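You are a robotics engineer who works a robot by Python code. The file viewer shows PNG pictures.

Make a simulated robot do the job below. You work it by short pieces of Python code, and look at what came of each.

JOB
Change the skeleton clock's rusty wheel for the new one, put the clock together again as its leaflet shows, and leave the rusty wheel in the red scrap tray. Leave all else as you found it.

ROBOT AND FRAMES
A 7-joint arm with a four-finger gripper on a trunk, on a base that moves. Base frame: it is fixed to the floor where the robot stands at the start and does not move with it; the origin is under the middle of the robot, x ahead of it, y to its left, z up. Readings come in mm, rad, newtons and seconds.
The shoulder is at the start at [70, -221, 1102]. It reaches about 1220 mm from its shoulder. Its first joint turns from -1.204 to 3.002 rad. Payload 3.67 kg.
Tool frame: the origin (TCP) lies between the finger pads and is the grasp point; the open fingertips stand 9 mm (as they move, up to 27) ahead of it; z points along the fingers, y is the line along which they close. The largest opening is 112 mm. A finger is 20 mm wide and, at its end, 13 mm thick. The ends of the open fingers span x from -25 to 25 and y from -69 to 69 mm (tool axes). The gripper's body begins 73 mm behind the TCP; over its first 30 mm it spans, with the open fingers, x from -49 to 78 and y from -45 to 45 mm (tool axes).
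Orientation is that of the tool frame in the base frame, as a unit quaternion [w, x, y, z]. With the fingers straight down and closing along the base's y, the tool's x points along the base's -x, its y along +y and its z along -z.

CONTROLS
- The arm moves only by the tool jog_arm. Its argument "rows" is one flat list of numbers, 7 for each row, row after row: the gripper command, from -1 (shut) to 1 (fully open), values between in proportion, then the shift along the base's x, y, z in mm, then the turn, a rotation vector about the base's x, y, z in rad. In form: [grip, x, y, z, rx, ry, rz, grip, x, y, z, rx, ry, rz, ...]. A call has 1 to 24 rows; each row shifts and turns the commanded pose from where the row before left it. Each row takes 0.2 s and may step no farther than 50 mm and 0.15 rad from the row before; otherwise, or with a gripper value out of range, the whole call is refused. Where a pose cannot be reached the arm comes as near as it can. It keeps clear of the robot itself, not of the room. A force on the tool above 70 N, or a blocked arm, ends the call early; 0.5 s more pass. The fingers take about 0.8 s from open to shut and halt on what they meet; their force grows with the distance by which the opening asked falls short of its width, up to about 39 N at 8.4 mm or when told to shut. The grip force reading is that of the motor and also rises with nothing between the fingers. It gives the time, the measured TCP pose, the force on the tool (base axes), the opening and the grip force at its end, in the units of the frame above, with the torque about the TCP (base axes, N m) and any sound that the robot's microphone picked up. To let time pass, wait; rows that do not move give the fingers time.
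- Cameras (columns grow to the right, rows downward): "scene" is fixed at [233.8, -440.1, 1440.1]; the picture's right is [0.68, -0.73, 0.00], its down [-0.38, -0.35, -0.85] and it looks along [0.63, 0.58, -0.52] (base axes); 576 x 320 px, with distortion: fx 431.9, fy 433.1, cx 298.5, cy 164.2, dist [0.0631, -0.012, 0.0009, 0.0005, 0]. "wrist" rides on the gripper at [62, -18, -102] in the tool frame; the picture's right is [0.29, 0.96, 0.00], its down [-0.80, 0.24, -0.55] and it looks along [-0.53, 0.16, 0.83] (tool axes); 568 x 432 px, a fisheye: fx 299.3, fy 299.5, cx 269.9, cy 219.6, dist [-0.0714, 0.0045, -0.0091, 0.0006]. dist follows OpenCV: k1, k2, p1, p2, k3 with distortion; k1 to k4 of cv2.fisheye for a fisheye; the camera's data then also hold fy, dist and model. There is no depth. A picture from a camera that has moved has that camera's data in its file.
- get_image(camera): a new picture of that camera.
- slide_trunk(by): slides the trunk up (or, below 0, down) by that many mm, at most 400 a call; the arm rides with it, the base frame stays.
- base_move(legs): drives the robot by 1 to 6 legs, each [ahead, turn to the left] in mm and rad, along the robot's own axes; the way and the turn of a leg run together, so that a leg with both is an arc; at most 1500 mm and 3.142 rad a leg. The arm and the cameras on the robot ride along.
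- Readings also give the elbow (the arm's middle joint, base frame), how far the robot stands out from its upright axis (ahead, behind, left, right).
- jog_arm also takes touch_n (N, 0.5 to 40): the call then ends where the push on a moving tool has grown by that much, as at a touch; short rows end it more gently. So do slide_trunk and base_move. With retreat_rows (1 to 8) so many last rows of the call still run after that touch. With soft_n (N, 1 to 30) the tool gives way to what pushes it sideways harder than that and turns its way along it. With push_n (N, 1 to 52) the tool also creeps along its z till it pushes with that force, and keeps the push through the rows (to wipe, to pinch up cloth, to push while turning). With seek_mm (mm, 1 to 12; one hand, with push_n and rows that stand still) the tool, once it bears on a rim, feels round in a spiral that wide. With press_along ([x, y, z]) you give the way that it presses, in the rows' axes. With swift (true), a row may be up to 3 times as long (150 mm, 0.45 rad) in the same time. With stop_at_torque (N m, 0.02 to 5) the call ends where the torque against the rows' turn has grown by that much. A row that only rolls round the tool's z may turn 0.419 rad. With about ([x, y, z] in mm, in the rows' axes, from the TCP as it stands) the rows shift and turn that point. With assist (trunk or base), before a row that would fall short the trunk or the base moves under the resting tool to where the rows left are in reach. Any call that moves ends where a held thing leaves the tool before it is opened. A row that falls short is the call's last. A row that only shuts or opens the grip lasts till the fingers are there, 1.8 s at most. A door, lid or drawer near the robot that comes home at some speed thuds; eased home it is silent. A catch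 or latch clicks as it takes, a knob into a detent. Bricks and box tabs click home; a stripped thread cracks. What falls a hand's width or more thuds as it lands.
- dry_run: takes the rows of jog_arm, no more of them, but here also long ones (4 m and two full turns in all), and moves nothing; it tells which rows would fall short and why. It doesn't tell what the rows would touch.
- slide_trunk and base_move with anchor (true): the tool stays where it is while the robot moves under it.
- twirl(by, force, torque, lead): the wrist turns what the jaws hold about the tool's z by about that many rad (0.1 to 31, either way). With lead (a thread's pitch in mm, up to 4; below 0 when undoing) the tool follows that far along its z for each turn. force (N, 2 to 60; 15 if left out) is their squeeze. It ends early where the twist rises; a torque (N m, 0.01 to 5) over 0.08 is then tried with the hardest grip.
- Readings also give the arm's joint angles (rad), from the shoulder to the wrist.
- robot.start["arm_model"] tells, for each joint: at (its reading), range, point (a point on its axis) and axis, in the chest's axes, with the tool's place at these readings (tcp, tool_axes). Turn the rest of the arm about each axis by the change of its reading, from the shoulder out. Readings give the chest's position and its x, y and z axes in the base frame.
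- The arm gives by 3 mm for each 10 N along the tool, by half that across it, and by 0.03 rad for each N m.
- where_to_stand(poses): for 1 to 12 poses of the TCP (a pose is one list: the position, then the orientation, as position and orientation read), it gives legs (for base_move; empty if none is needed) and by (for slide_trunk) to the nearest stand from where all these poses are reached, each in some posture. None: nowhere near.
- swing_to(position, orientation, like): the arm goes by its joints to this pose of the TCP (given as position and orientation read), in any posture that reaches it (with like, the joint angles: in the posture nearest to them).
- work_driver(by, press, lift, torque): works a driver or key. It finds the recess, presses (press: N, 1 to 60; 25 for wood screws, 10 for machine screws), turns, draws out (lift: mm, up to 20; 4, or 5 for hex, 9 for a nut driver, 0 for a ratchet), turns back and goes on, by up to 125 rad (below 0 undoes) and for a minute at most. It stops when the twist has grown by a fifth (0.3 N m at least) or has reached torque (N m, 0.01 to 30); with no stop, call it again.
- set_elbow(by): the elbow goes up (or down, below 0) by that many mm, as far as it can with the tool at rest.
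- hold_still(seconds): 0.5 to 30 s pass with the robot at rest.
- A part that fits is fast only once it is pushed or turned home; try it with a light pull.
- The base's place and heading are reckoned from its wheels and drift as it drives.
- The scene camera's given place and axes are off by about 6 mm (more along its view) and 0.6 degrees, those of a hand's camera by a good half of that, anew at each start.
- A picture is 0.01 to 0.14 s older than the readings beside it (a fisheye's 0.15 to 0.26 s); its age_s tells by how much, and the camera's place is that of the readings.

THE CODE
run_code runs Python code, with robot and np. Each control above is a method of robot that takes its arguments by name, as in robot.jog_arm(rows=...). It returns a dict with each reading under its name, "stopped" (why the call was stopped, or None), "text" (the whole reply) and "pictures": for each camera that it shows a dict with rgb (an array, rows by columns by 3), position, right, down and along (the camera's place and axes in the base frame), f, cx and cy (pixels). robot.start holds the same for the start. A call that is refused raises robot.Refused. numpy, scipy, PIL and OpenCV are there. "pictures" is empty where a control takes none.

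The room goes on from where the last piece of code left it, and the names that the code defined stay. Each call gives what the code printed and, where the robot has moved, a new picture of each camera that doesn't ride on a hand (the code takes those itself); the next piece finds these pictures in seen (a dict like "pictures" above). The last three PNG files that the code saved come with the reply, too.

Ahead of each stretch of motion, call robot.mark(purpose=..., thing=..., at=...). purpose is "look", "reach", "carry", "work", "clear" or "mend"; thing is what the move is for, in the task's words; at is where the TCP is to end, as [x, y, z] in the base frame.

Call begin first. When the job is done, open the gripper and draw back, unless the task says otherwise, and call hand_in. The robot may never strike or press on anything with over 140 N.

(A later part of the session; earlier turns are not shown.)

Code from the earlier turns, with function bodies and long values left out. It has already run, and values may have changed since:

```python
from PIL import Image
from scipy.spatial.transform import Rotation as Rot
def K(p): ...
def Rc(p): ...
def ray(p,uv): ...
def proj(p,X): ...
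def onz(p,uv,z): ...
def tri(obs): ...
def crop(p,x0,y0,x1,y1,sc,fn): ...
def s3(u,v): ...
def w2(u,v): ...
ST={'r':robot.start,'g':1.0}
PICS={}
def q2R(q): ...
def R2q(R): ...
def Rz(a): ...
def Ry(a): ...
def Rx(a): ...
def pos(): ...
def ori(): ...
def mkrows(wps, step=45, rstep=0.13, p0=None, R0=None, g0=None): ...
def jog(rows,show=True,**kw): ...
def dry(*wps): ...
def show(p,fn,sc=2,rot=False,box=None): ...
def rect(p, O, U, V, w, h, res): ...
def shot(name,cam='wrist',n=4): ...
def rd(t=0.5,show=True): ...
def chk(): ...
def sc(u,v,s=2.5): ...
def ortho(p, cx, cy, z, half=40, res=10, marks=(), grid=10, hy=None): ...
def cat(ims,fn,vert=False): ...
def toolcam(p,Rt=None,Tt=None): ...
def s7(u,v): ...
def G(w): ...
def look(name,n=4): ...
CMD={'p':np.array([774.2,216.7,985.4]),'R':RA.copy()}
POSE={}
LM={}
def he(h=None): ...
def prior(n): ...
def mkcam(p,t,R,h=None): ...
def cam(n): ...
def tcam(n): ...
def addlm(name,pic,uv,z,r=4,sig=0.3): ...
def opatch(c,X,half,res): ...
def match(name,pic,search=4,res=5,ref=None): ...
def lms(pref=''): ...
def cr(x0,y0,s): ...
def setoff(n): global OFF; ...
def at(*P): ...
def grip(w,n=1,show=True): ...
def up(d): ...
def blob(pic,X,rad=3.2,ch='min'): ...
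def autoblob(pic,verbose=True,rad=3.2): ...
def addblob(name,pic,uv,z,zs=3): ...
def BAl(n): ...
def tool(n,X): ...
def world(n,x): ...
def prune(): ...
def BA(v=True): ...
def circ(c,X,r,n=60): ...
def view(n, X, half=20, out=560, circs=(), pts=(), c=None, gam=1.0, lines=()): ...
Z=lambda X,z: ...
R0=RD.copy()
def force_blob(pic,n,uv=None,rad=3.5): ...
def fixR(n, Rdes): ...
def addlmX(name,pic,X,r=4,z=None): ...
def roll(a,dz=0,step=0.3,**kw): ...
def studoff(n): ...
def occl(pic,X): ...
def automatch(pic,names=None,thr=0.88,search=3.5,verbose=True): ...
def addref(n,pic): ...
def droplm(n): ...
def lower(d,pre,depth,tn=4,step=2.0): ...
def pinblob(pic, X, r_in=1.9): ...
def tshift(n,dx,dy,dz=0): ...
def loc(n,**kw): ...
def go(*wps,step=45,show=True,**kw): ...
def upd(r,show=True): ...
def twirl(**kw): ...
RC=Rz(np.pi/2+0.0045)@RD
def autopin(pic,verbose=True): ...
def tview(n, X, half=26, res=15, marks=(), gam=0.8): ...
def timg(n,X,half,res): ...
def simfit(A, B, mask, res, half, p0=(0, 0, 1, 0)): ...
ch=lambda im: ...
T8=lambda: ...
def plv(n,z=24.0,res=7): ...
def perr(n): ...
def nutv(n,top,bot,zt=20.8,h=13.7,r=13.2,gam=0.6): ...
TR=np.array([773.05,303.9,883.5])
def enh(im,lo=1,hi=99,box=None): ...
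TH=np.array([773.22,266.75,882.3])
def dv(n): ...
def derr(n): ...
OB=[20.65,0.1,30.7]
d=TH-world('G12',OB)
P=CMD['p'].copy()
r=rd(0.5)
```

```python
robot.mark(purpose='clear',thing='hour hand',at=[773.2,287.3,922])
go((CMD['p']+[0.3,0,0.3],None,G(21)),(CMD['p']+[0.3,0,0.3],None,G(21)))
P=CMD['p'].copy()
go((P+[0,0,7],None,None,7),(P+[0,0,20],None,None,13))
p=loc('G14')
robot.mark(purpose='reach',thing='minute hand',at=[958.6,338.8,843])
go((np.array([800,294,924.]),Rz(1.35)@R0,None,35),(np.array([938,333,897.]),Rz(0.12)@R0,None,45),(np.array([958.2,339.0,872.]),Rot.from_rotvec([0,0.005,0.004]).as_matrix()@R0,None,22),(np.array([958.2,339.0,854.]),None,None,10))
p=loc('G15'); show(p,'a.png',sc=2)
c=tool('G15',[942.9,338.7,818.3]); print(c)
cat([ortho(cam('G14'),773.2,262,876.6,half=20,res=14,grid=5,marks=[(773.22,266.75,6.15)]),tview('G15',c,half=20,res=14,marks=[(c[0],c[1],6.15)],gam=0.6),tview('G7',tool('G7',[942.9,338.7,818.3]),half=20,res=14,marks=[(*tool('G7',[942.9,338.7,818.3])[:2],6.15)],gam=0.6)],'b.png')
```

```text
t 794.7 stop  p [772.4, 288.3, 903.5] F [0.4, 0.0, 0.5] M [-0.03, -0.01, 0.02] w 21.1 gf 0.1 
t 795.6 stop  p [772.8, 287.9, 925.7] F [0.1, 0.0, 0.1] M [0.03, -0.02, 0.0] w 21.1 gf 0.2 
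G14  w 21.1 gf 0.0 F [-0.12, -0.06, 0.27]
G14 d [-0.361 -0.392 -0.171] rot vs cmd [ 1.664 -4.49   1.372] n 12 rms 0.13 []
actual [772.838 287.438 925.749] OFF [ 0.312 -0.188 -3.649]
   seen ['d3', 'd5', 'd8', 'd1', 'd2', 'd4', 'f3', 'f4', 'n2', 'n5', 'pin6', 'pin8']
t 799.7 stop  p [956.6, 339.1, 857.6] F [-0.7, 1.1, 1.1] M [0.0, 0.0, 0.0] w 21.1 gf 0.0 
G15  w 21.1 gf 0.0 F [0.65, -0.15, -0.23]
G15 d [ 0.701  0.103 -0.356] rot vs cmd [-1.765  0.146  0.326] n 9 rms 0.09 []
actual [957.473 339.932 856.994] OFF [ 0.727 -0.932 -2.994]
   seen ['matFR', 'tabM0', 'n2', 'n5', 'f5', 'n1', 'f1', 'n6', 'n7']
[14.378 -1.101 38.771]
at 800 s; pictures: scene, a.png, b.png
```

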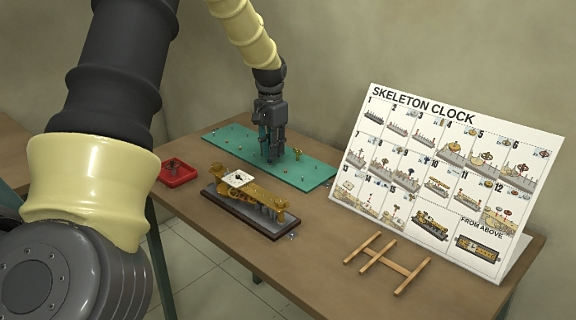

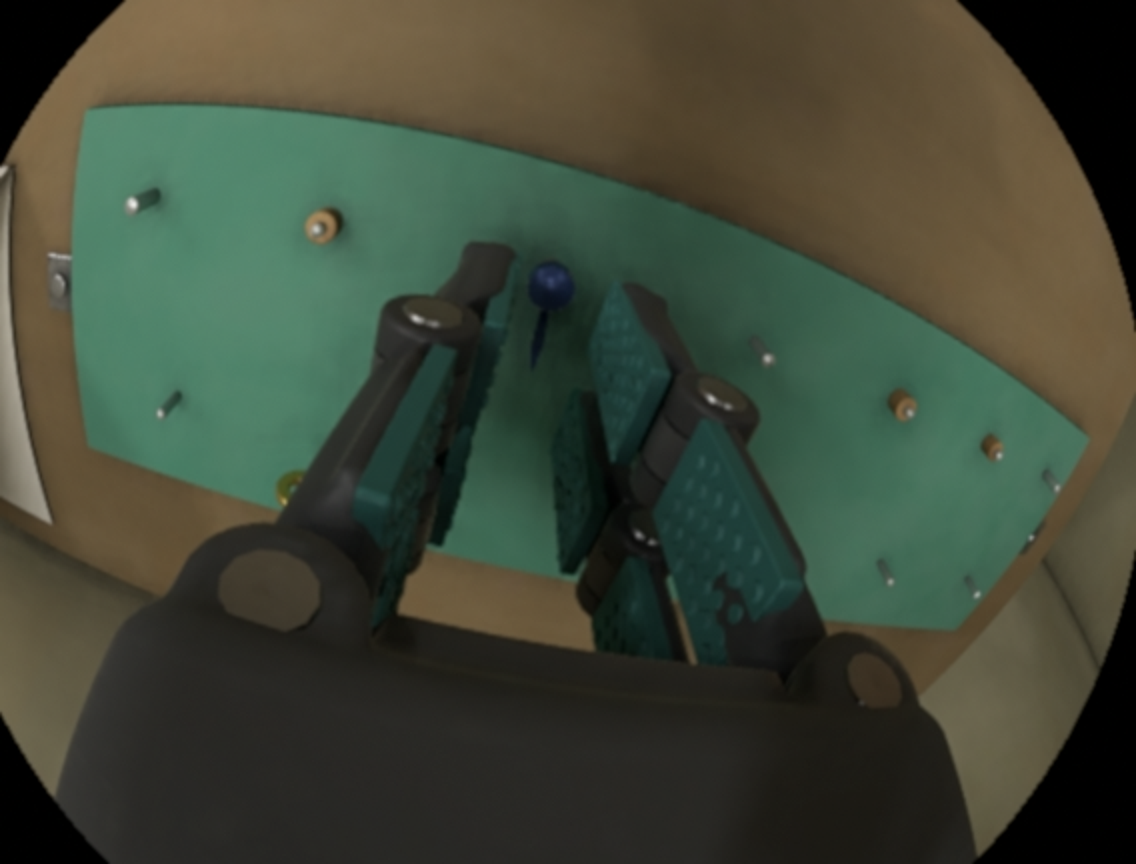

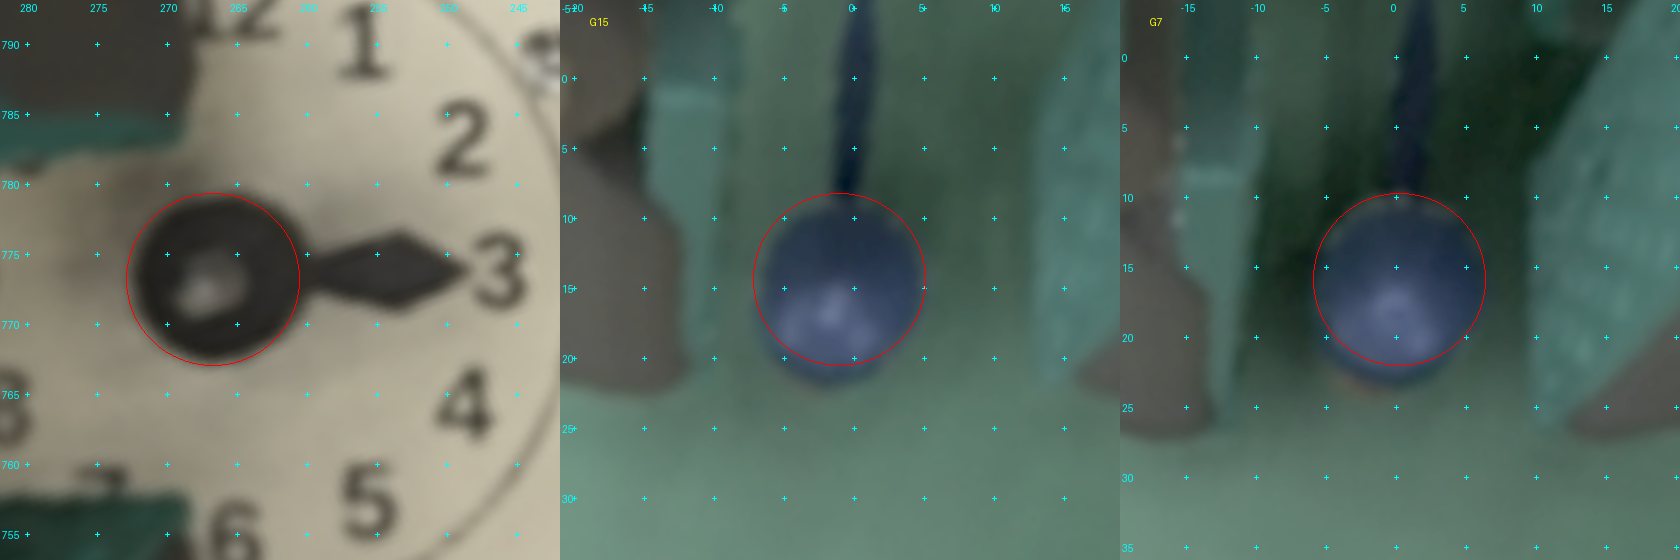

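```python
print(CMD['p'],ST['g'],G(21))
robot.mark(purpose='reach',thing='minute hand',at=[958.6,338.8,842.5])
go((tshift('G15',-1.1,-0.8,-8),None,None,8),(tshift('G15',-1.1,-0.8,-14.4),None,None,2.5),touch_n=3.5)
p=loc('G16'); c=tool('G16',[942.9,338.8,818.3]); print(c)
cat([tview('G16',[c[0]-6,c[1],c[2]],half=22,res=13,marks=[(c[0],c[1],6.15)],gam=0.6)],'b.png')
```

```text
[958.2 339.  854. ] -0.625668449197861 -0.625668449197861
t 801.7 stop  p [958.4, 338.5, 842.3] F [-0.1, -0.6, 1.2] M [-0.01, 0.03, 0.02] w 21.1 gf 0.1 
G16  w 21.1 gf 0.1 F [0.73, -0.1, -0.26]
G16 d [ 0.402  0.003 -0.38 ] rot vs cmd [-1.779 -0.852  0.126] n 9 rms 0.10 []
actual [958.925 338.494 842.979] OFF [ 0.378 -0.289 -3.379]
   seen ['matFR', 'tabM0', 'n2', 'n5', 'f5', 'n1', 'f1', 'n6', 'n7']
[15.921  0.416 24.745]
at 802 s; pictures: scene, b.png
```

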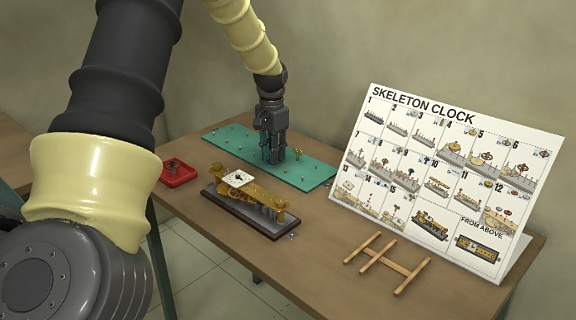

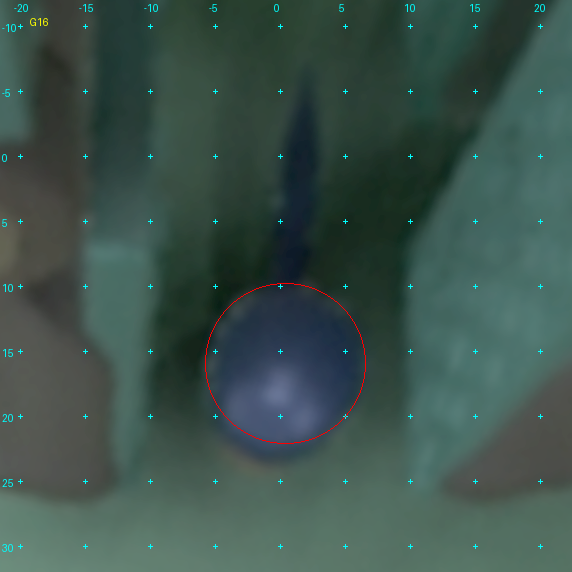

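```python
grip(6.5)
robot.mark(purpose='carry',thing='minute hand',at=[789.2,265.3,908])
RM=Rot.from_rotvec([0,0.005,0.004]).as_matrix()@Rz(-0.085)@R0
P=CMD['p'].copy()
go((P+[0,0,6],None,None,5),(P+[0,0,24],None,None,18),(np.array([920,322,900.]),None,None,40),(np.array([810,275,925.]),RM,None,42),(np.array([789.4,265.0,923.]),None,None,14),(np.array([789.4,265.0,918.]),None,None,5))
p=loc('G17'); show(p,'a.png',sc=2)
cat([tview('G17',[10,0,24.7],half=22,res=13,marks=[(16.0,0.1,6.15)],gam=0.6),tview('G4',[10,0,20.5],half=22,res=13,marks=[(15.9,0.1,6.15)],gam=0.6)],'b.png')
```

```text
t 803.2 stop  p [958.0, 339.5, 843.0] F [0.1, 1.3, -0.5] M [0.02, 0.02, -0.03] w 12.0 gf 22.5 
t 805.9 stop  p [789.0, 264.8, 921.8] F [1.4, -0.4, -0.2] M [-0.01, -0.03, -0.03] w 12.0 gf 23.1 
G17  w 12.0 gf 22.8 F [-0.02, 0.12, 0.13]
G17 d [ 0.326  0.468 -1.253] rot vs cmd [-3.79  -3.055  2.565] n 13 rms 0.21 []
actual [789.799 264.671 921.333] OFF [-0.399  0.329 -3.333]
   seen ['d5', 'd7', 'd8', 'd4', 'plNR', 'plNL', 'n2', 'n7', 'nutL', 'pin6', 'pin8', 'pin9', 'pin7']
at 806 s; pictures: scene, a.png, b.png
```

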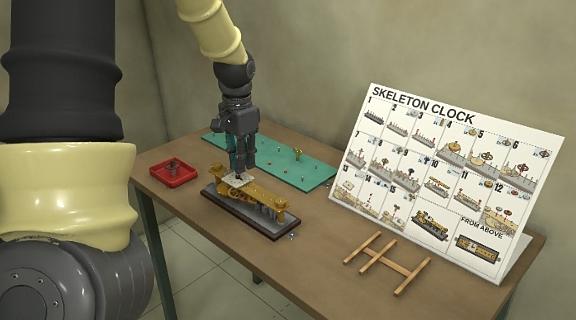

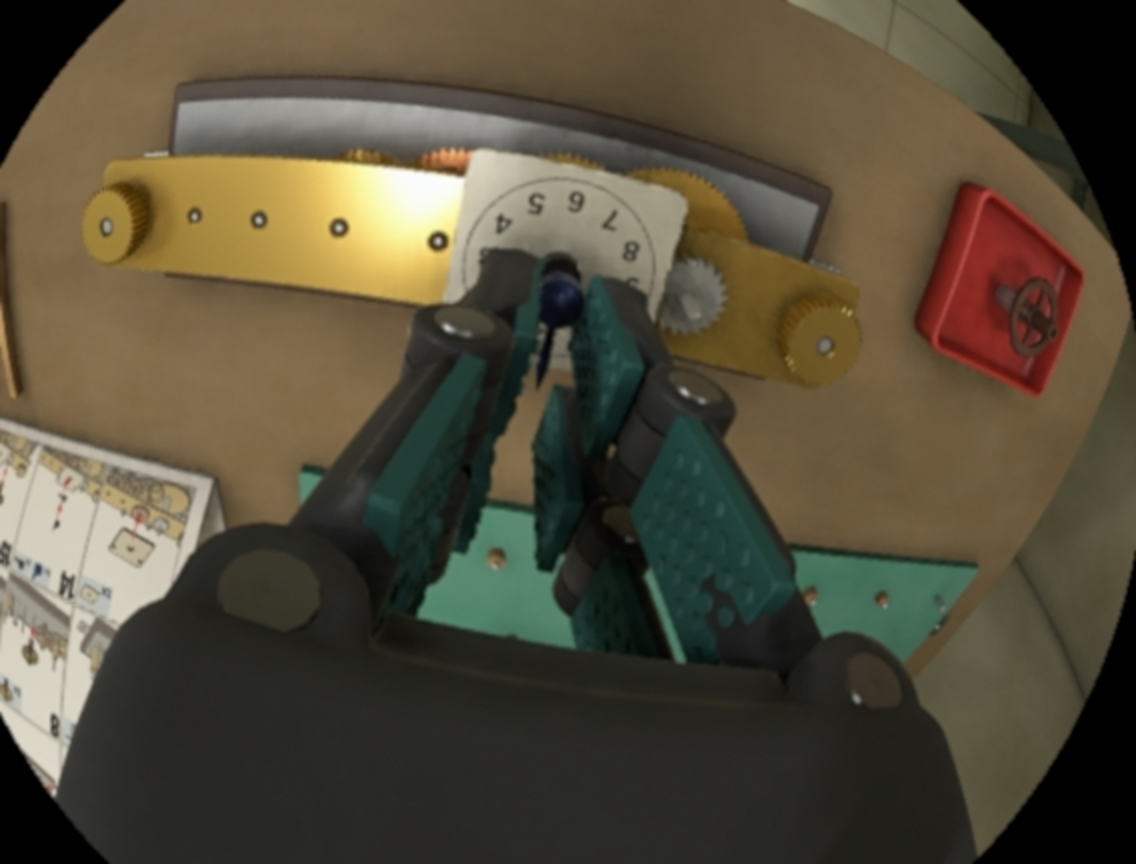

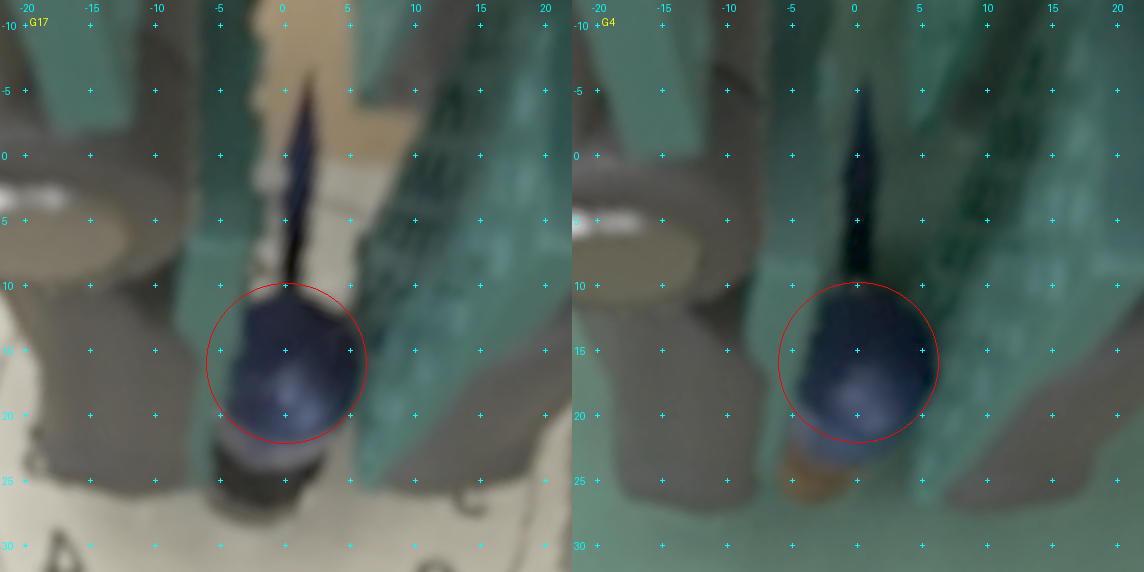

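```python
MB2=[16.25,0.1,31.3]
d=TH+[0,0,2.6]-world('G17',MB2); print(d)
go((CMD['p']+d*[0.8,0.8,1],None,None,3))
p=loc('G18'); d=TH-world('G18',MB2); print(d)
c=tool('G18',[773.22,266.75,872.7])
cat([nutv('G18',(16.25,0.1),(16.25,0.1),zt=24.7,h=6.6,r=6.1) if False else tview('G18',[18,0,31.3],half=14,res=20,marks=[(16.25,0.1,6.1)],gam=0.6),tview('G18',[18,0,c[2]],half=14,res=20,marks=[(c[0],c[1],6.1)],gam=0.6)],'b.png')
```

```text
[-0.326  0.825 -5.159]
t 807.2 stop  p [787.8, 265.4, 915.4] F [-0.2, 0.8, -0.6] M [-0.02, -0.03, 0.01] w 12.0 gf 23.3 
G18  w 12.0 gf 23.4 F [0.15, 0.03, 0.23]
G18 d [ 0.117  0.405 -0.551] rot vs cmd [-4.287 -2.599  2.71 ] n 14 rms 0.23 [('matNL', [-0.9, 0.2])]
actual [788.66  265.273 915.989] OFF [ 0.479  0.387 -3.148]
   seen ['d5', 'd7', 'd8', 'd4', 'plNR', 'plNL', 'matNL', 'n2', 'n7', 'nutL', 'pin6', 'pin8', 'pin9', 'pin7']
[ 0.827  0.241 -2.422]
at 808 s; pictures: scene, b.png
```

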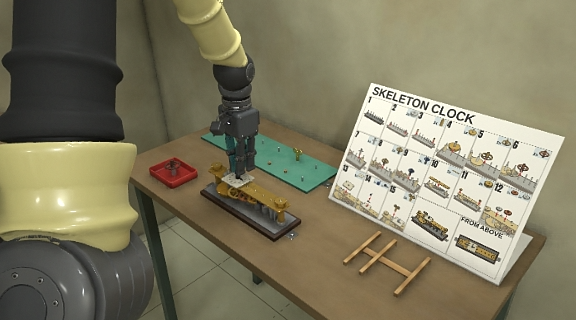

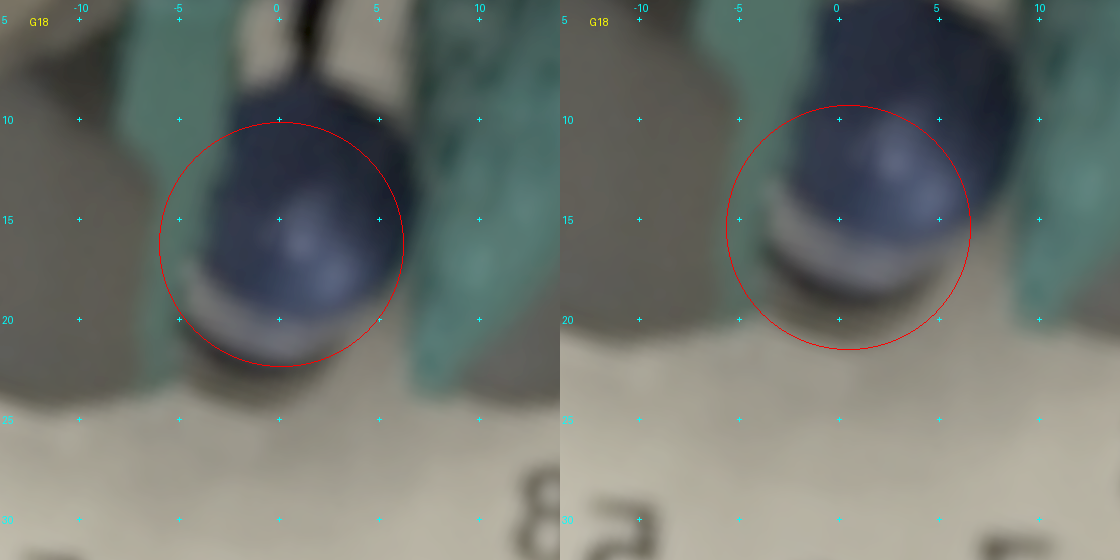

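```python
P=CMD['p']+[0.55,0.15,0]
r=go((P+[0,0,-1.0],),(P+[0,0,-10.5],None,None,1.2),touch_n=4.5)
p=loc('G19'); print(TH-world('G19',MB2), r.get('heard'))
cat([tview(n,[14,0,24.7],half=16,res=17,marks=[(16.25,0.1,6.1)],gam=0.6) for n in ['G18','G19']],'b.png')
```

```text
t 809.8 stop stopped in row 8: the force on the tool changed by as much as was aske p [788.2, 264.4, 908.4] F [-0.5, -0.4, 1.4] M [-0.04, 0.02, 0.0] w 12.0 gf 22.6 snap
G19  w 12.0 gf 22.8 F [0.5, -0.79, 0.66]
G19 d [ 0.669  0.84  -0.15 ] rot vs cmd [-0.346 -1.032 -0.086] n 11 rms 0.13 []
actual [789.673 265.16  908.863] OFF [-1.473 -0.76  -0.463]
   seen ['d5', 'd7', 'd8', 'plNR', 'plNL', 'n2', 'nutL', 'pin6', 'pin8', 'pin9', 'pin7']
[-0.223  0.418  4.725] snap
at 810 s; pictures: scene, b.png
```

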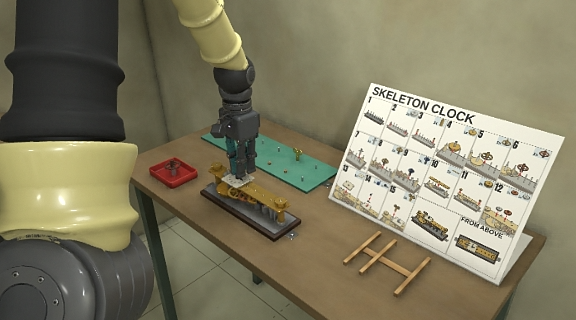

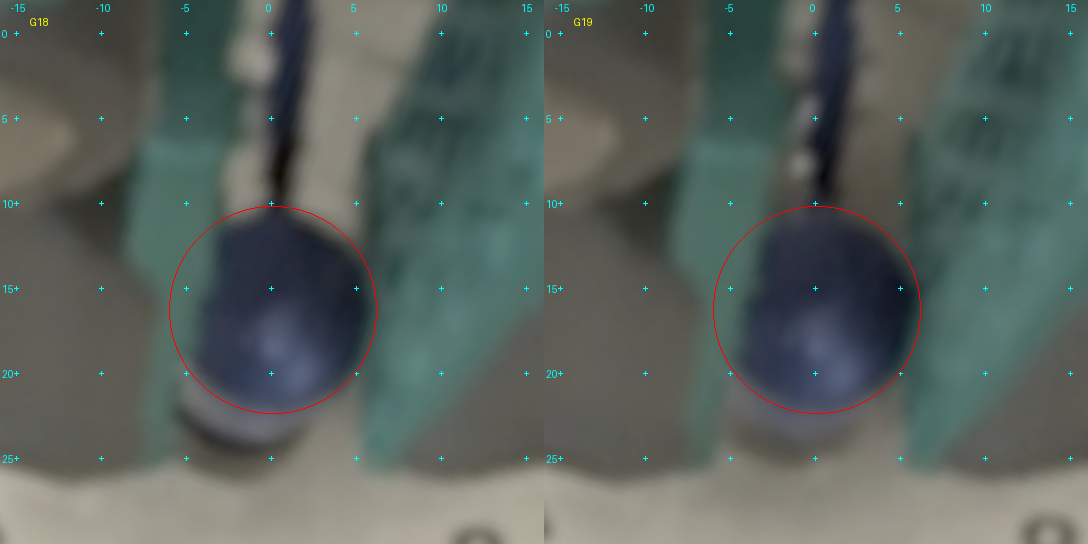

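```python
robot.mark(purpose='work',thing='minute hand',at=[789.6,265.2,908.7])
P=CMD['p'].copy()
r=go((P+[0,0,-1.6],None,None,0.8),touch_n=7); r=rd(0.5); print(r.get('mean force'))
P=CMD['p'].copy()
r=go((P+[0,0,2.5],None,None,1.25)); r=rd(0.5); print(r.get('mean force'),CMD['p'])
```

```text
t 811.2 stop  p [788.2, 264.5, 908.4] F [1.5, -1.8, 2.7] M [-0.07, -0.04, 0.03] w 12.0 gf 22.4 
t 811.8 stop  p [788.2, 264.5, 908.4] F [3.2, -2.3, 3.4] M [-0.1, 0.01, 0.01] w 12.0 gf 22.9 
[1.68, -2.51, 3.6]
t 812.2 stop  p [788.2, 264.5, 908.4] F [1.5, -2.4, -2.8] M [-0.06, -0.03, 0.03] w 12.0 gf 22.1 
t 812.7 stop  p [788.2, 264.5, 908.5] F [1.8, -2.8, -2.9] M [-0.1, -0.07, 0.04] w 12.0 gf 22.9 
[1.67, -2.31, -1.76] [788.2 264.4 909.3]
at 813 s; pictures: scene
```

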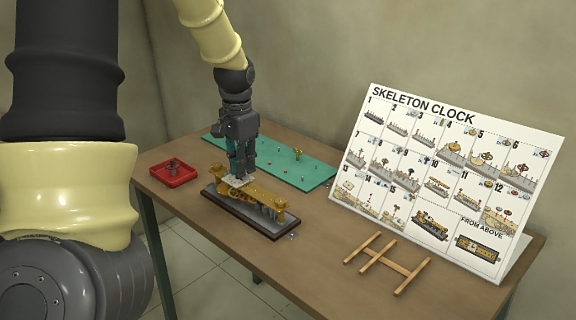

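```python
robot.mark(purpose='clear',thing='minute hand',at=[789.6,265.2,930])
go((CMD['p'],None,G(22)),(CMD['p'],None,G(22)))
P=CMD['p'].copy()
go((P+[0,0,7],None,None,7),(P+[0,0,20],None,None,13))
p=loc('G20')
robot.mark(purpose='reach',thing='key',at=[1012.7,296.6,853.7])
go((np.array([815,269,932.]),Rz(0.1)@R0,G(24),35),(np.array([990,294,912.]),Rz(1.45)@R0,None,45),(np.array([1012.7,296.6,892.]),RC,None,20),(np.array([1012.7,296.6,877.]),None,None,10))
p=loc('J1'); show(p,'a.png',sc=2)
cat([ortho(cam('G20'),776,265,878,half=26,res=11,grid=10),ortho(cam('M1'),776,265,878,half=26,res=11,grid=10)],'b.png')
o=Image.new('RGB',(568*3,432*2))
for i,n in enumerate(['K1','K2','K3','K6','K7','K8']): o.paste(Image.fromarray(PICS[n]['rgb']),(568*(i%3),432*(i//3)))
o.save('c.png')
```

```text
t 813.5 stop  p [788.8, 265.0, 909.7] F [0.8, 0.3, 0.2] M [0.01, 0.02, 0.01] w 22.0 gf 0.1 
t 814.5 stop  p [788.9, 265.0, 929.7] F [0.8, 0.5, -0.5] M [0.01, -0.02, -0.01] w 22.0 gf 0.1 
G20  w 22.0 gf 0.0 F [-0.27, -0.11, 0.21]
G20 d [ 0.54  -0.301 -0.738] rot vs cmd [5.936 3.777 0.337] n 13 rms 0.15 []
actual [789.04  265.123 929.795] OFF [-0.84  -0.723 -0.495]
   seen ['d5', 'd7', 'd8', 'd4', 'plNR', 'plNL', 'n2', 'n7', 'nutL', 'pin6', 'pin8', 'pin9', 'pin7']
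t 819.0 stop  p [1015.0, 297.1, 879.0] F [0.5, 0.0, -0.8] M [0.04, 0.01, -0.01] w 23.9 gf 0.1 
J1  w 23.9 gf 0.1 F [-0.2, 0.0, 0.04]
J1 d [-0.969 -0.695 -0.41 ] rot vs cmd [-0.173  5.191 -1.784] n 5 rms 0.15 []
actual [1013.973  296.76   878.565] OFF [-1.273 -0.16  -1.565]
   seen ['matNR', 'plFL', 'n2', 'n1', 'f1']
at 820 s; pictures: scene, a.png, b.png, c.png
```

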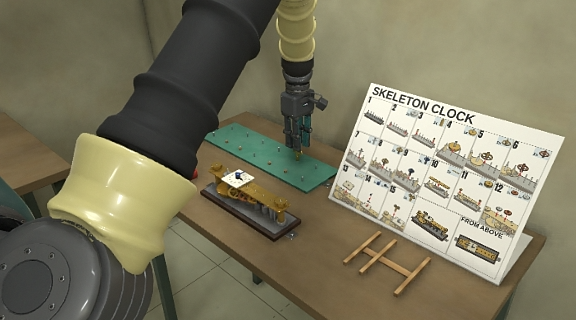

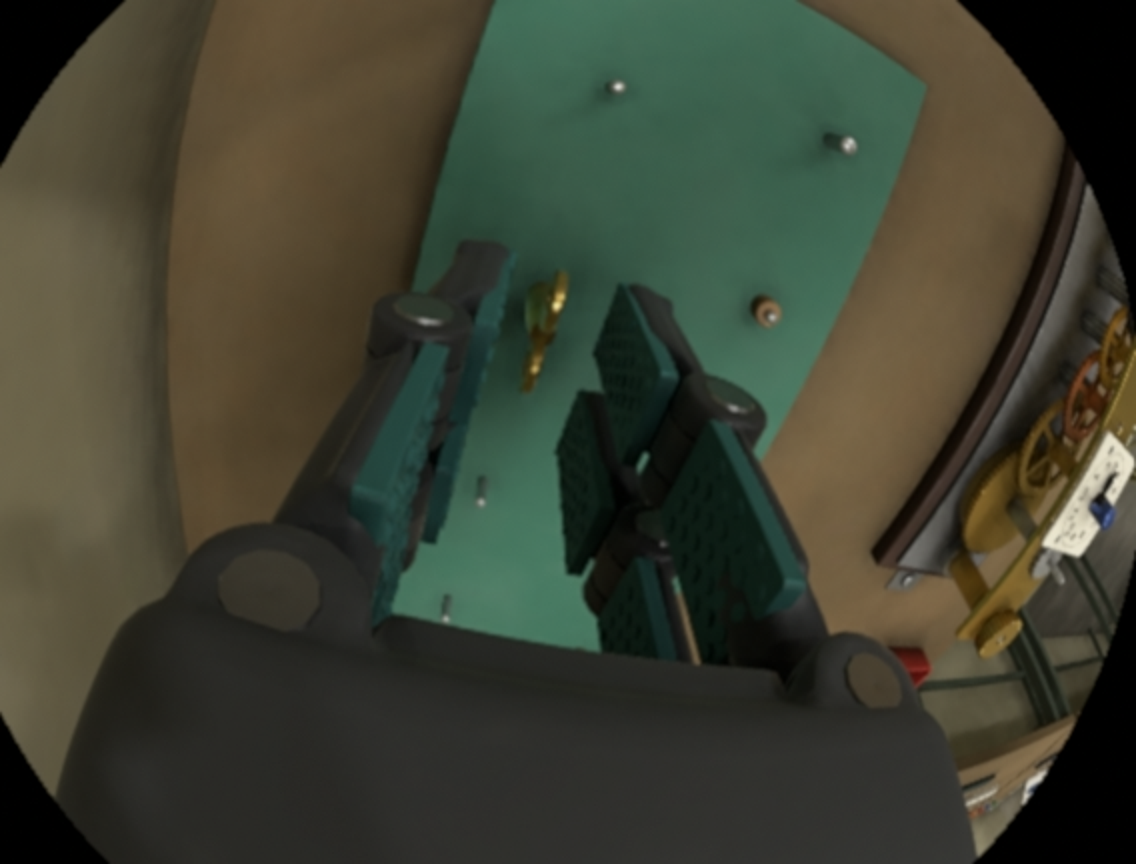

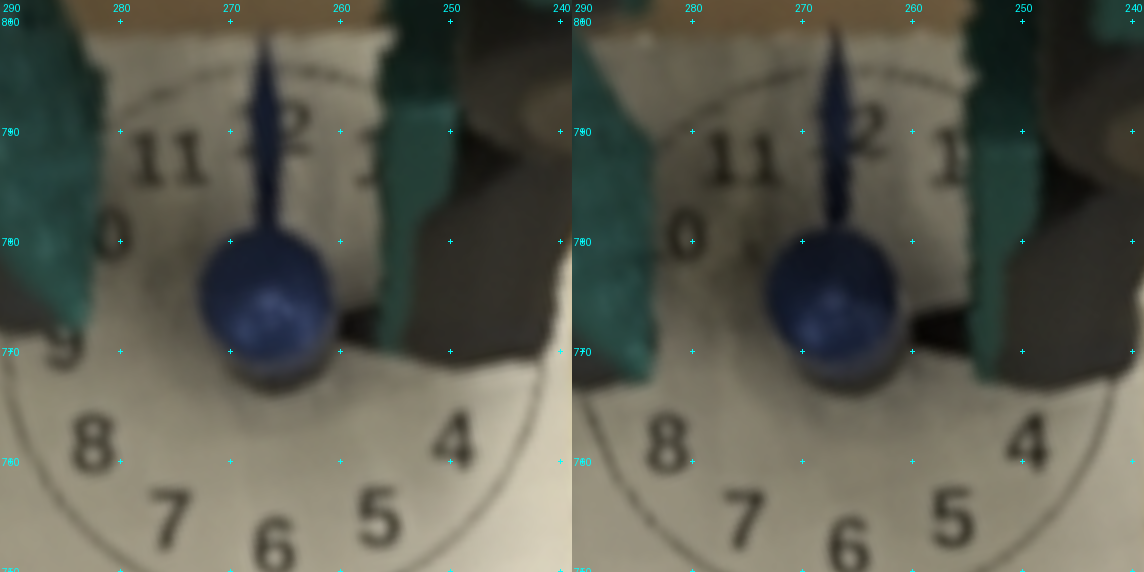

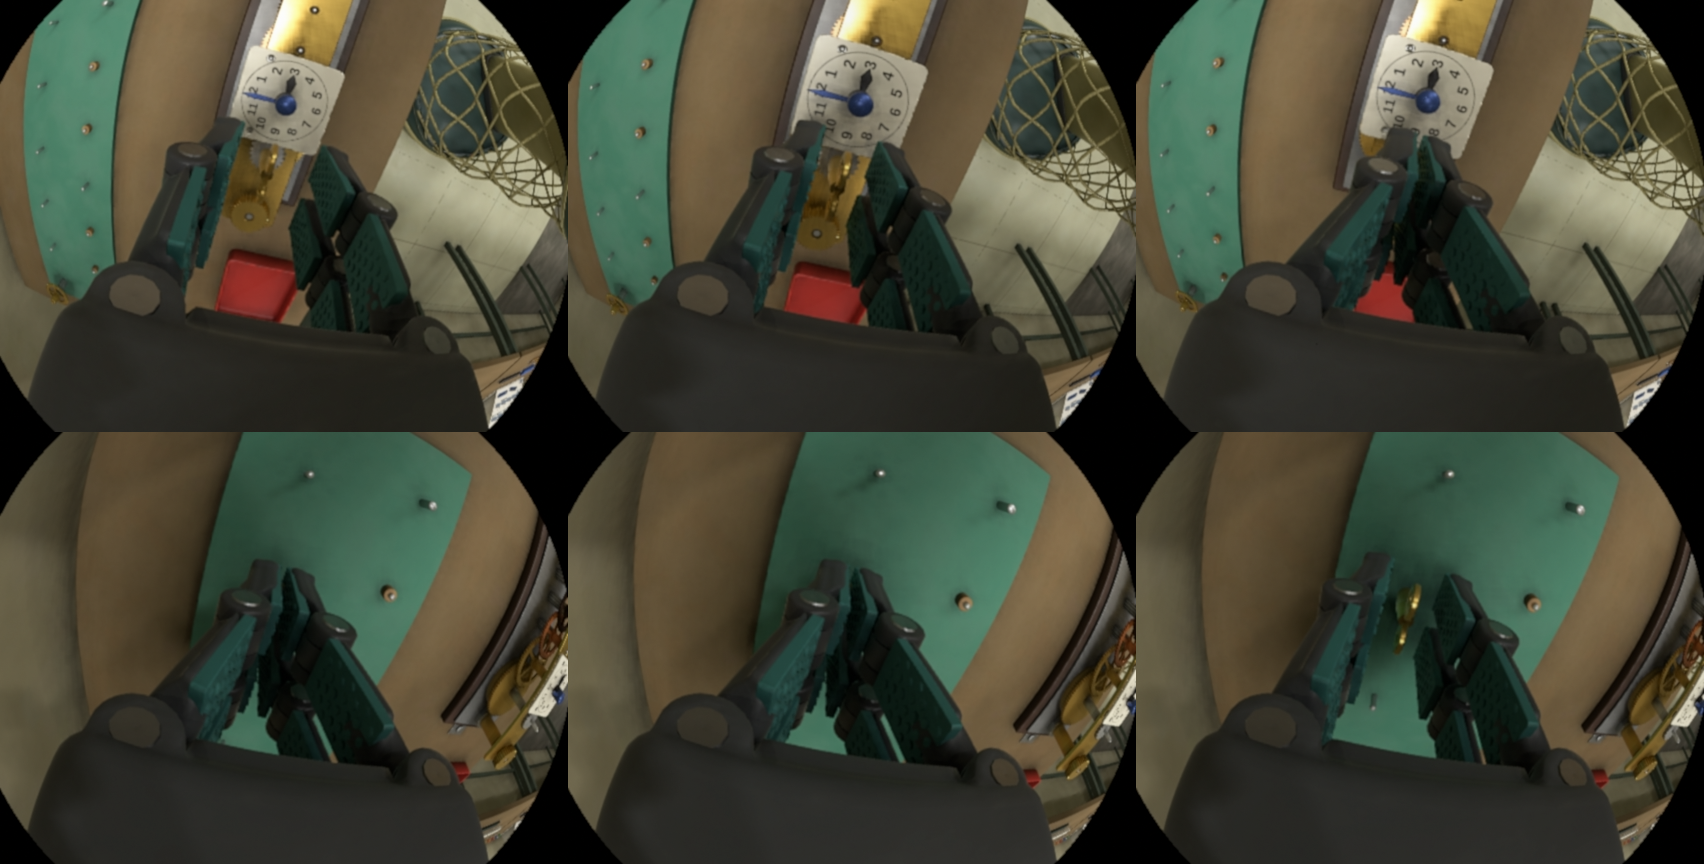

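```python
KA=np.array([1012.6,296.5]); 
cat([view(n,[*KA,824],half=26,out=420,gam=0.6,lines=[([*KA,806],[*KA,845])],circs=[([*KA,806],4.5)]) for n in ['T1','G1','G8','J1'] ],'a.png')
cat([view(n,[*KA,824],half=26,out=420,gam=0.6,lines=[([*KA,806],[*KA,845])],circs=[([*KA,806],4.5)]) for n in ['K8','T2','G2','G3'] ],'b.png')
```

```text
at 820 s; pictures: a.png, b.png
```

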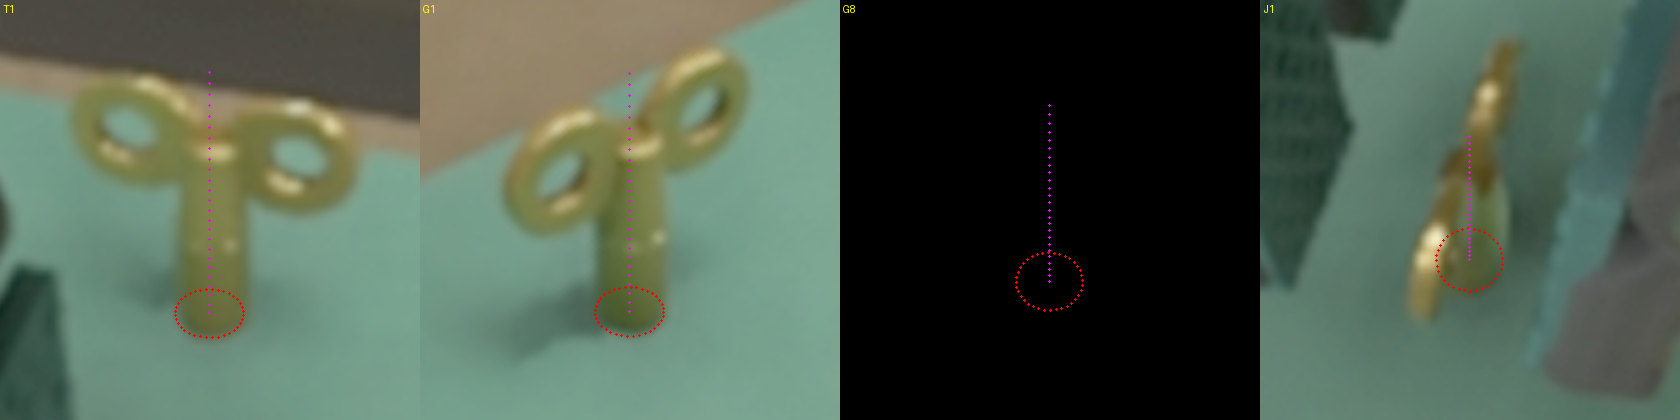

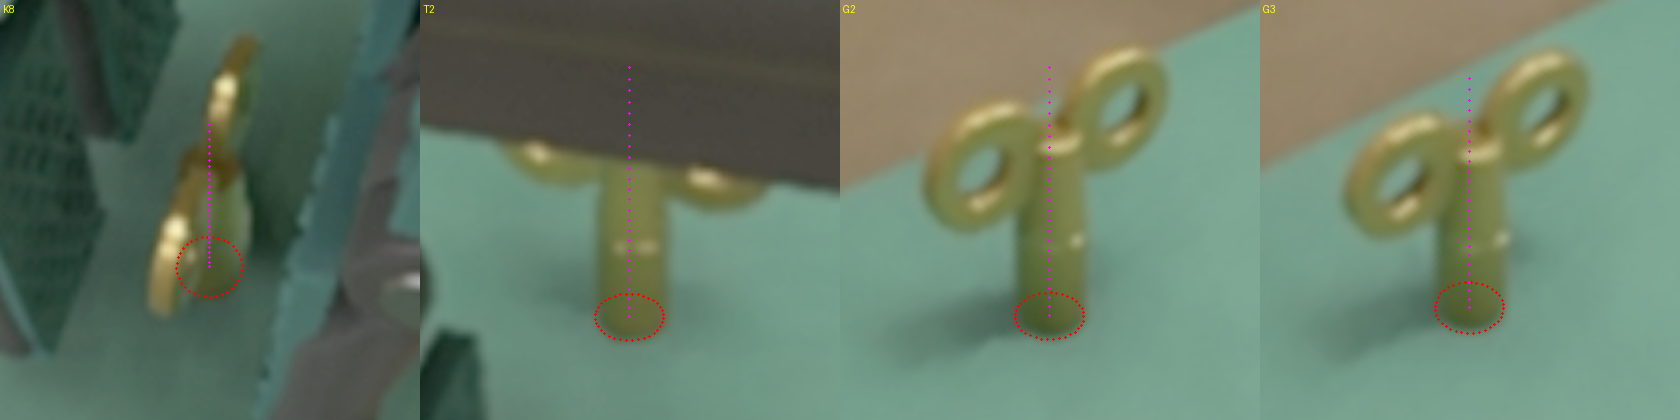

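```python
LM['pKey']['on']=False
P=CMD['p']+[-1.1,-0.5,0]; Rn=Rot.from_rotvec([0,-0.003,0.001]).as_matrix()@CMD['R']
go((P+[0,0,-16],Rn,None,8),(P+[0,0,-24.6],None,None,4),touch_n=4)
p=loc('J2'); print(tool('J2',[1012.8,296.1,806]),tool('J2',[1012.3,296.0,834]), Rot.from_matrix(POSE['J2'][1]@RC.T).as_rotvec()*1000)
cat([tview(n,[0,0,20],half=24,res=11,gam=0.7) for n in ['K2','K8','J2']],'b.png')
```

```text
t 821.2 stop  p [1012.6, 297.1, 853.6] F [0.5, -0.5, 0.1] M [0.0, 0.02, -0.01] w 23.9 gf 0.0 
J2  w 23.9 gf 0.1 F [0.38, -0.02, -0.08]
J2 d [-0.725 -0.227 -0.544] rot vs cmd [-0.056  8.264 -4.026] n 4 rms 0.19 []
actual [1012.027  297.967  853.482] OFF [-0.427 -1.867 -1.082]
   seen ['plFL', 'n2', 'n1', 'f1']
[ 1.866 -1.02  47.477] [ 1.966 -0.372 19.48 ] [-0.058  5.264 -3.026]
at 822 s; pictures: scene, b.png
```

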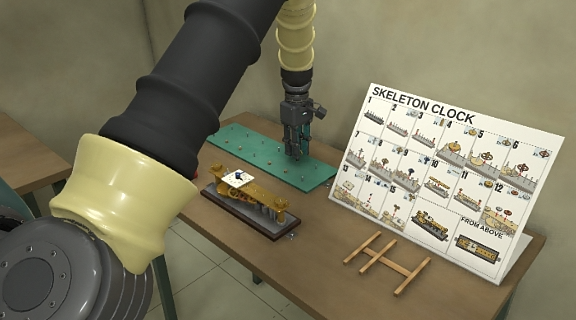

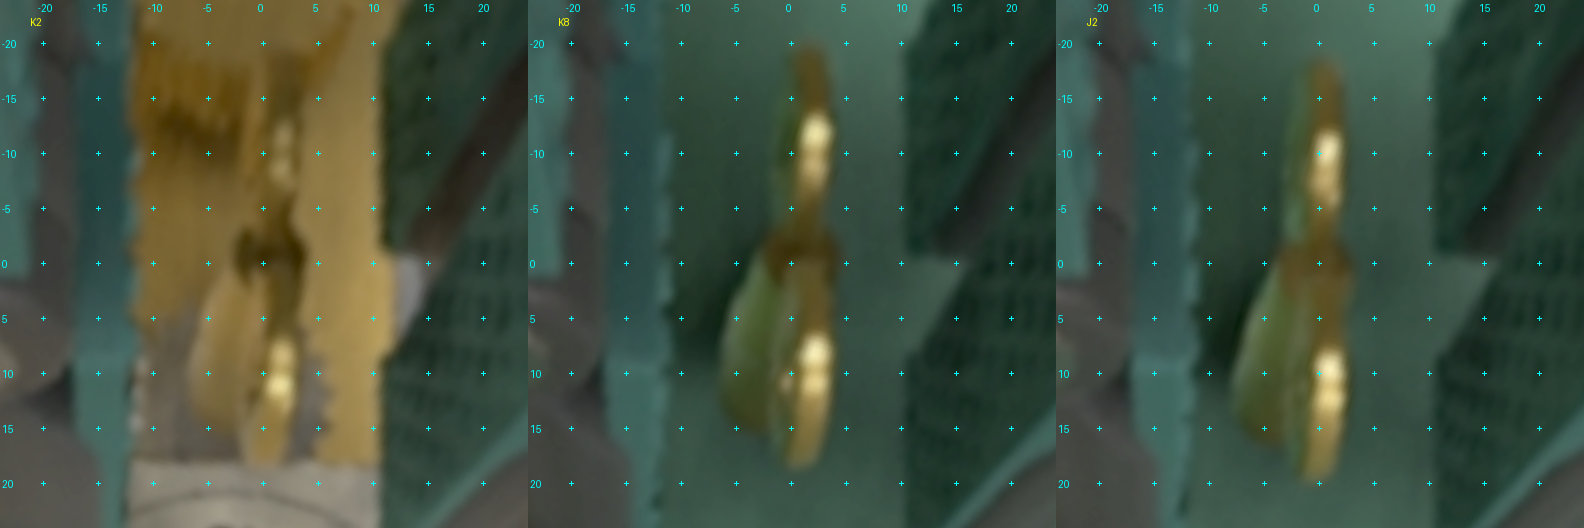

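```python
Rn=Rot.from_rotvec([0,-0.002,0.002]).as_matrix()@CMD['R']
go((tshift('J2',1.2,-0.45,0.2),Rn))
p=loc('J3'); print(tool('J3',[1012.8,296.1,806]),tool('J3',[1012.3,296.0,834]), Rot.from_matrix(POSE['J3'][1]@RC.T).as_rotvec()*1000)
cat([tview(n,[0,0,20],half=24,res=11,gam=0.7) for n in ['K2','J2','J3']],'b.png')
```

```text
t 822.4 stop  p [1011.7, 295.7, 853.3] F [-0.5, 0.7, -0.7] M [0.04, 0.02, -0.03] w 23.9 gf 0.1 
J3  w 23.9 gf 0.1 F [0.36, -0.23, 0.08]
J3 d [-0.029 -0.181 -0.278] rot vs cmd [-5.042  4.416 -5.983] n 4 rms 0.16 []
actual [1012.588  296.209  853.807] OFF [-0.536 -1.309 -1.207]
   seen ['plFL', 'n2', 'n1', 'f1']
[-0.132 -0.185 47.807] [ 0.109  0.299 19.808] [-5.048 -0.576 -2.97 ]
at 823 s; pictures: scene, b.png
```

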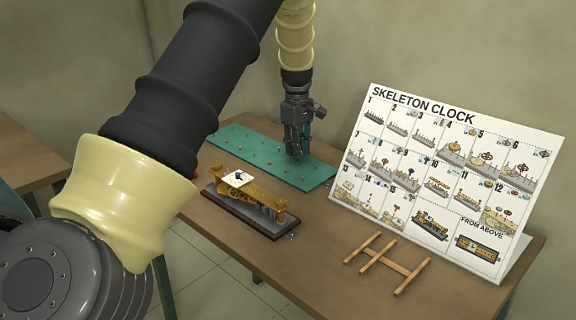

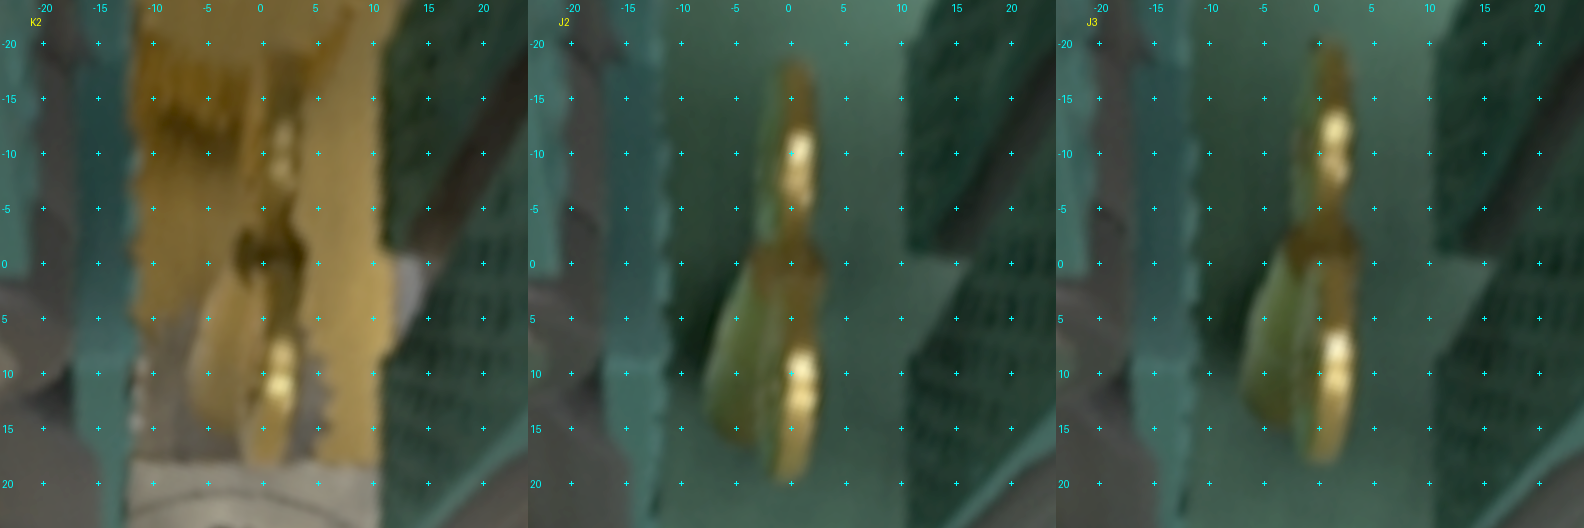

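```python
grip(0.6)
p=loc('J4'); KB=tool('J4',[1012.7,296.2,805.6]); print(KB)
robot.mark(purpose='carry',thing='key',at=[773.05,303.9,917])
P=CMD['p'].copy()
go((P+[0,0,6],None,None,6),(P+[0,0,30],None,None,12),(np.array([975,298,920.]),None,None,40),(np.array([800,303,946.]),RC,None,45),(np.array([772.8,303.3,944.]),None,None,16),(np.array([772.8,303.3,938.]),None,None,6))
p=loc('J5'); show(p,'a.png',sc=2); print(TR-world('J5',KB))
```

```text
t 823.4 stop  p [1013.1, 296.6, 854.3] F [0.7, -1.3, 1.4] M [0.02, 0.03, -0.01] w 3.1 gf 35.7 
J4  w 3.1 gf 35.0 F [0.35, -0.5, 0.53]
J4 d [-0.349 -0.203  0.185] rot vs cmd [-3.147  2.55  -5.277] n 4 rms 0.15 []
actual [1012.775  296.564  854.292] OFF [-0.723 -1.663 -1.692]
   seen ['plFL', 'n2', 'n1', 'f1']
[ 0.21   0.194 48.693]
t 826.8 stop  p [773.5, 305.7, 938.6] F [0.0, 0.1, 0.3] M [-0.01, 0.03, -0.01] w 3.1 gf 35.8 
J5  w 3.1 gf 35.0 F [-0.46, -0.16, -0.5]
J5 d [-0.084 -1.149 -0.146] rot vs cmd [ 0.835  3.361 -0.701] n 14 rms 0.11 []
actual [773.349 304.477 938.357] OFF [-0.549 -1.177 -0.357]
   seen ['d3', 'd5', 'd7', 'd8', 'd10', 'd1', 'd2', 'd4', 'f3', 'f4', 'n2', 'n5', 'f5', 'pin6']
[ 0.059 -0.408 -6.165]
at 827 s; pictures: scene, a.png
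```

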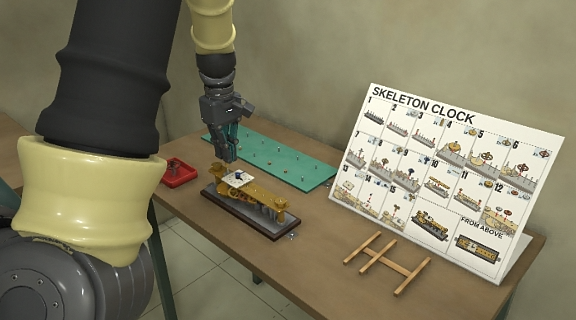

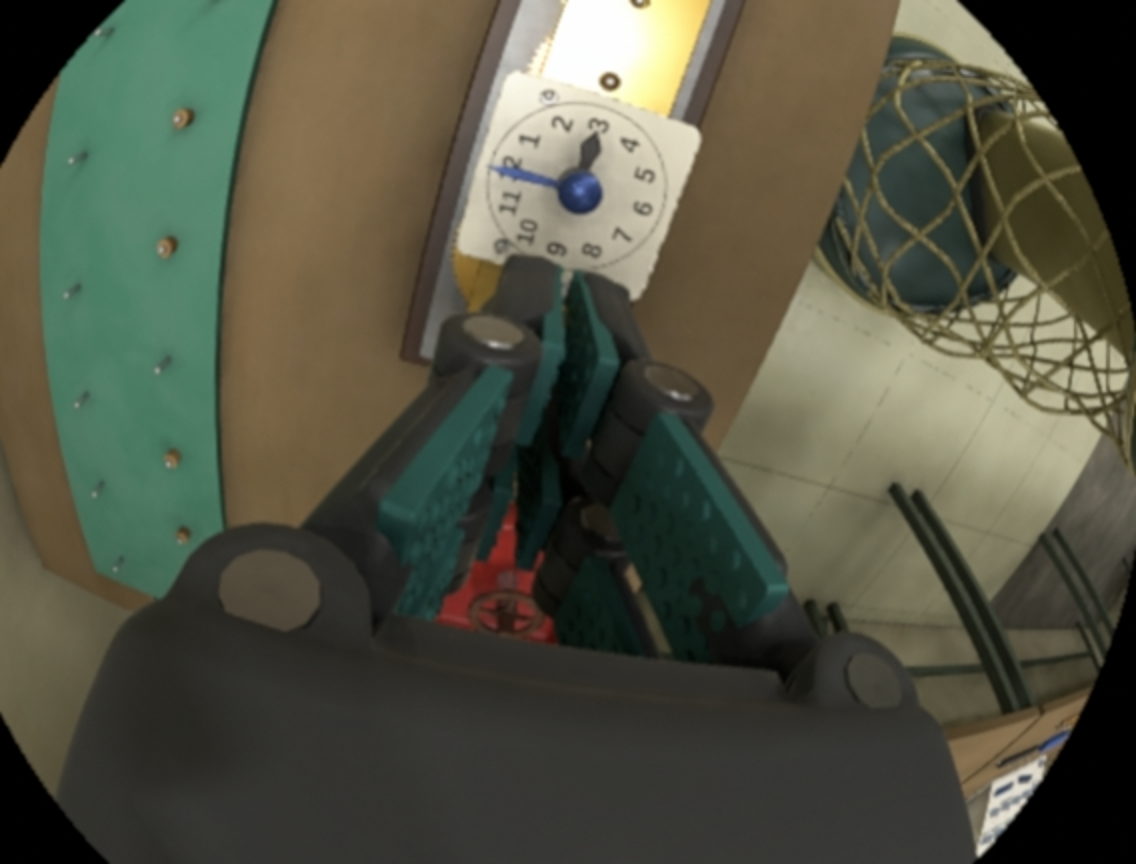

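```python
KB=np.array([0.2,0.1,48.7]); TK=np.array([773.05,303.9,882.3])
d=TK+[0,0,2.6]-world('J5',KB); print(d)
go((CMD['p']+d*[0.7,0.7,1],None,None,3))
p=loc('J6'); d=TK-world('J6',KB); print(d)
```

```text
[-0.036 -0.418 -4.757]
t 828.0 stop  p [773.4, 305.3, 933.7] F [0.4, 0.6, -0.2] M [0.02, 0.0, -0.03] w 3.1 gf 35.4 
J6  w 3.1 gf 35.4 F [-0.18, -0.14, -0.35]
J6 d [ 0.535 -0.668 -0.219] rot vs cmd [ 1.464  2.958 -0.979] n 14 rms 0.10 []
actual [773.663 304.674 933.632] OFF [-0.888 -1.666 -0.389]
   seen ['d3', 'd5', 'd7', 'd8', 'd10', 'd1', 'd2', 'd4', 'f3', 'f4', 'n2', 'n5', 'f5', 'pin6']
[-0.37  -0.645 -2.632]
at 829 s; pictures: scene
```

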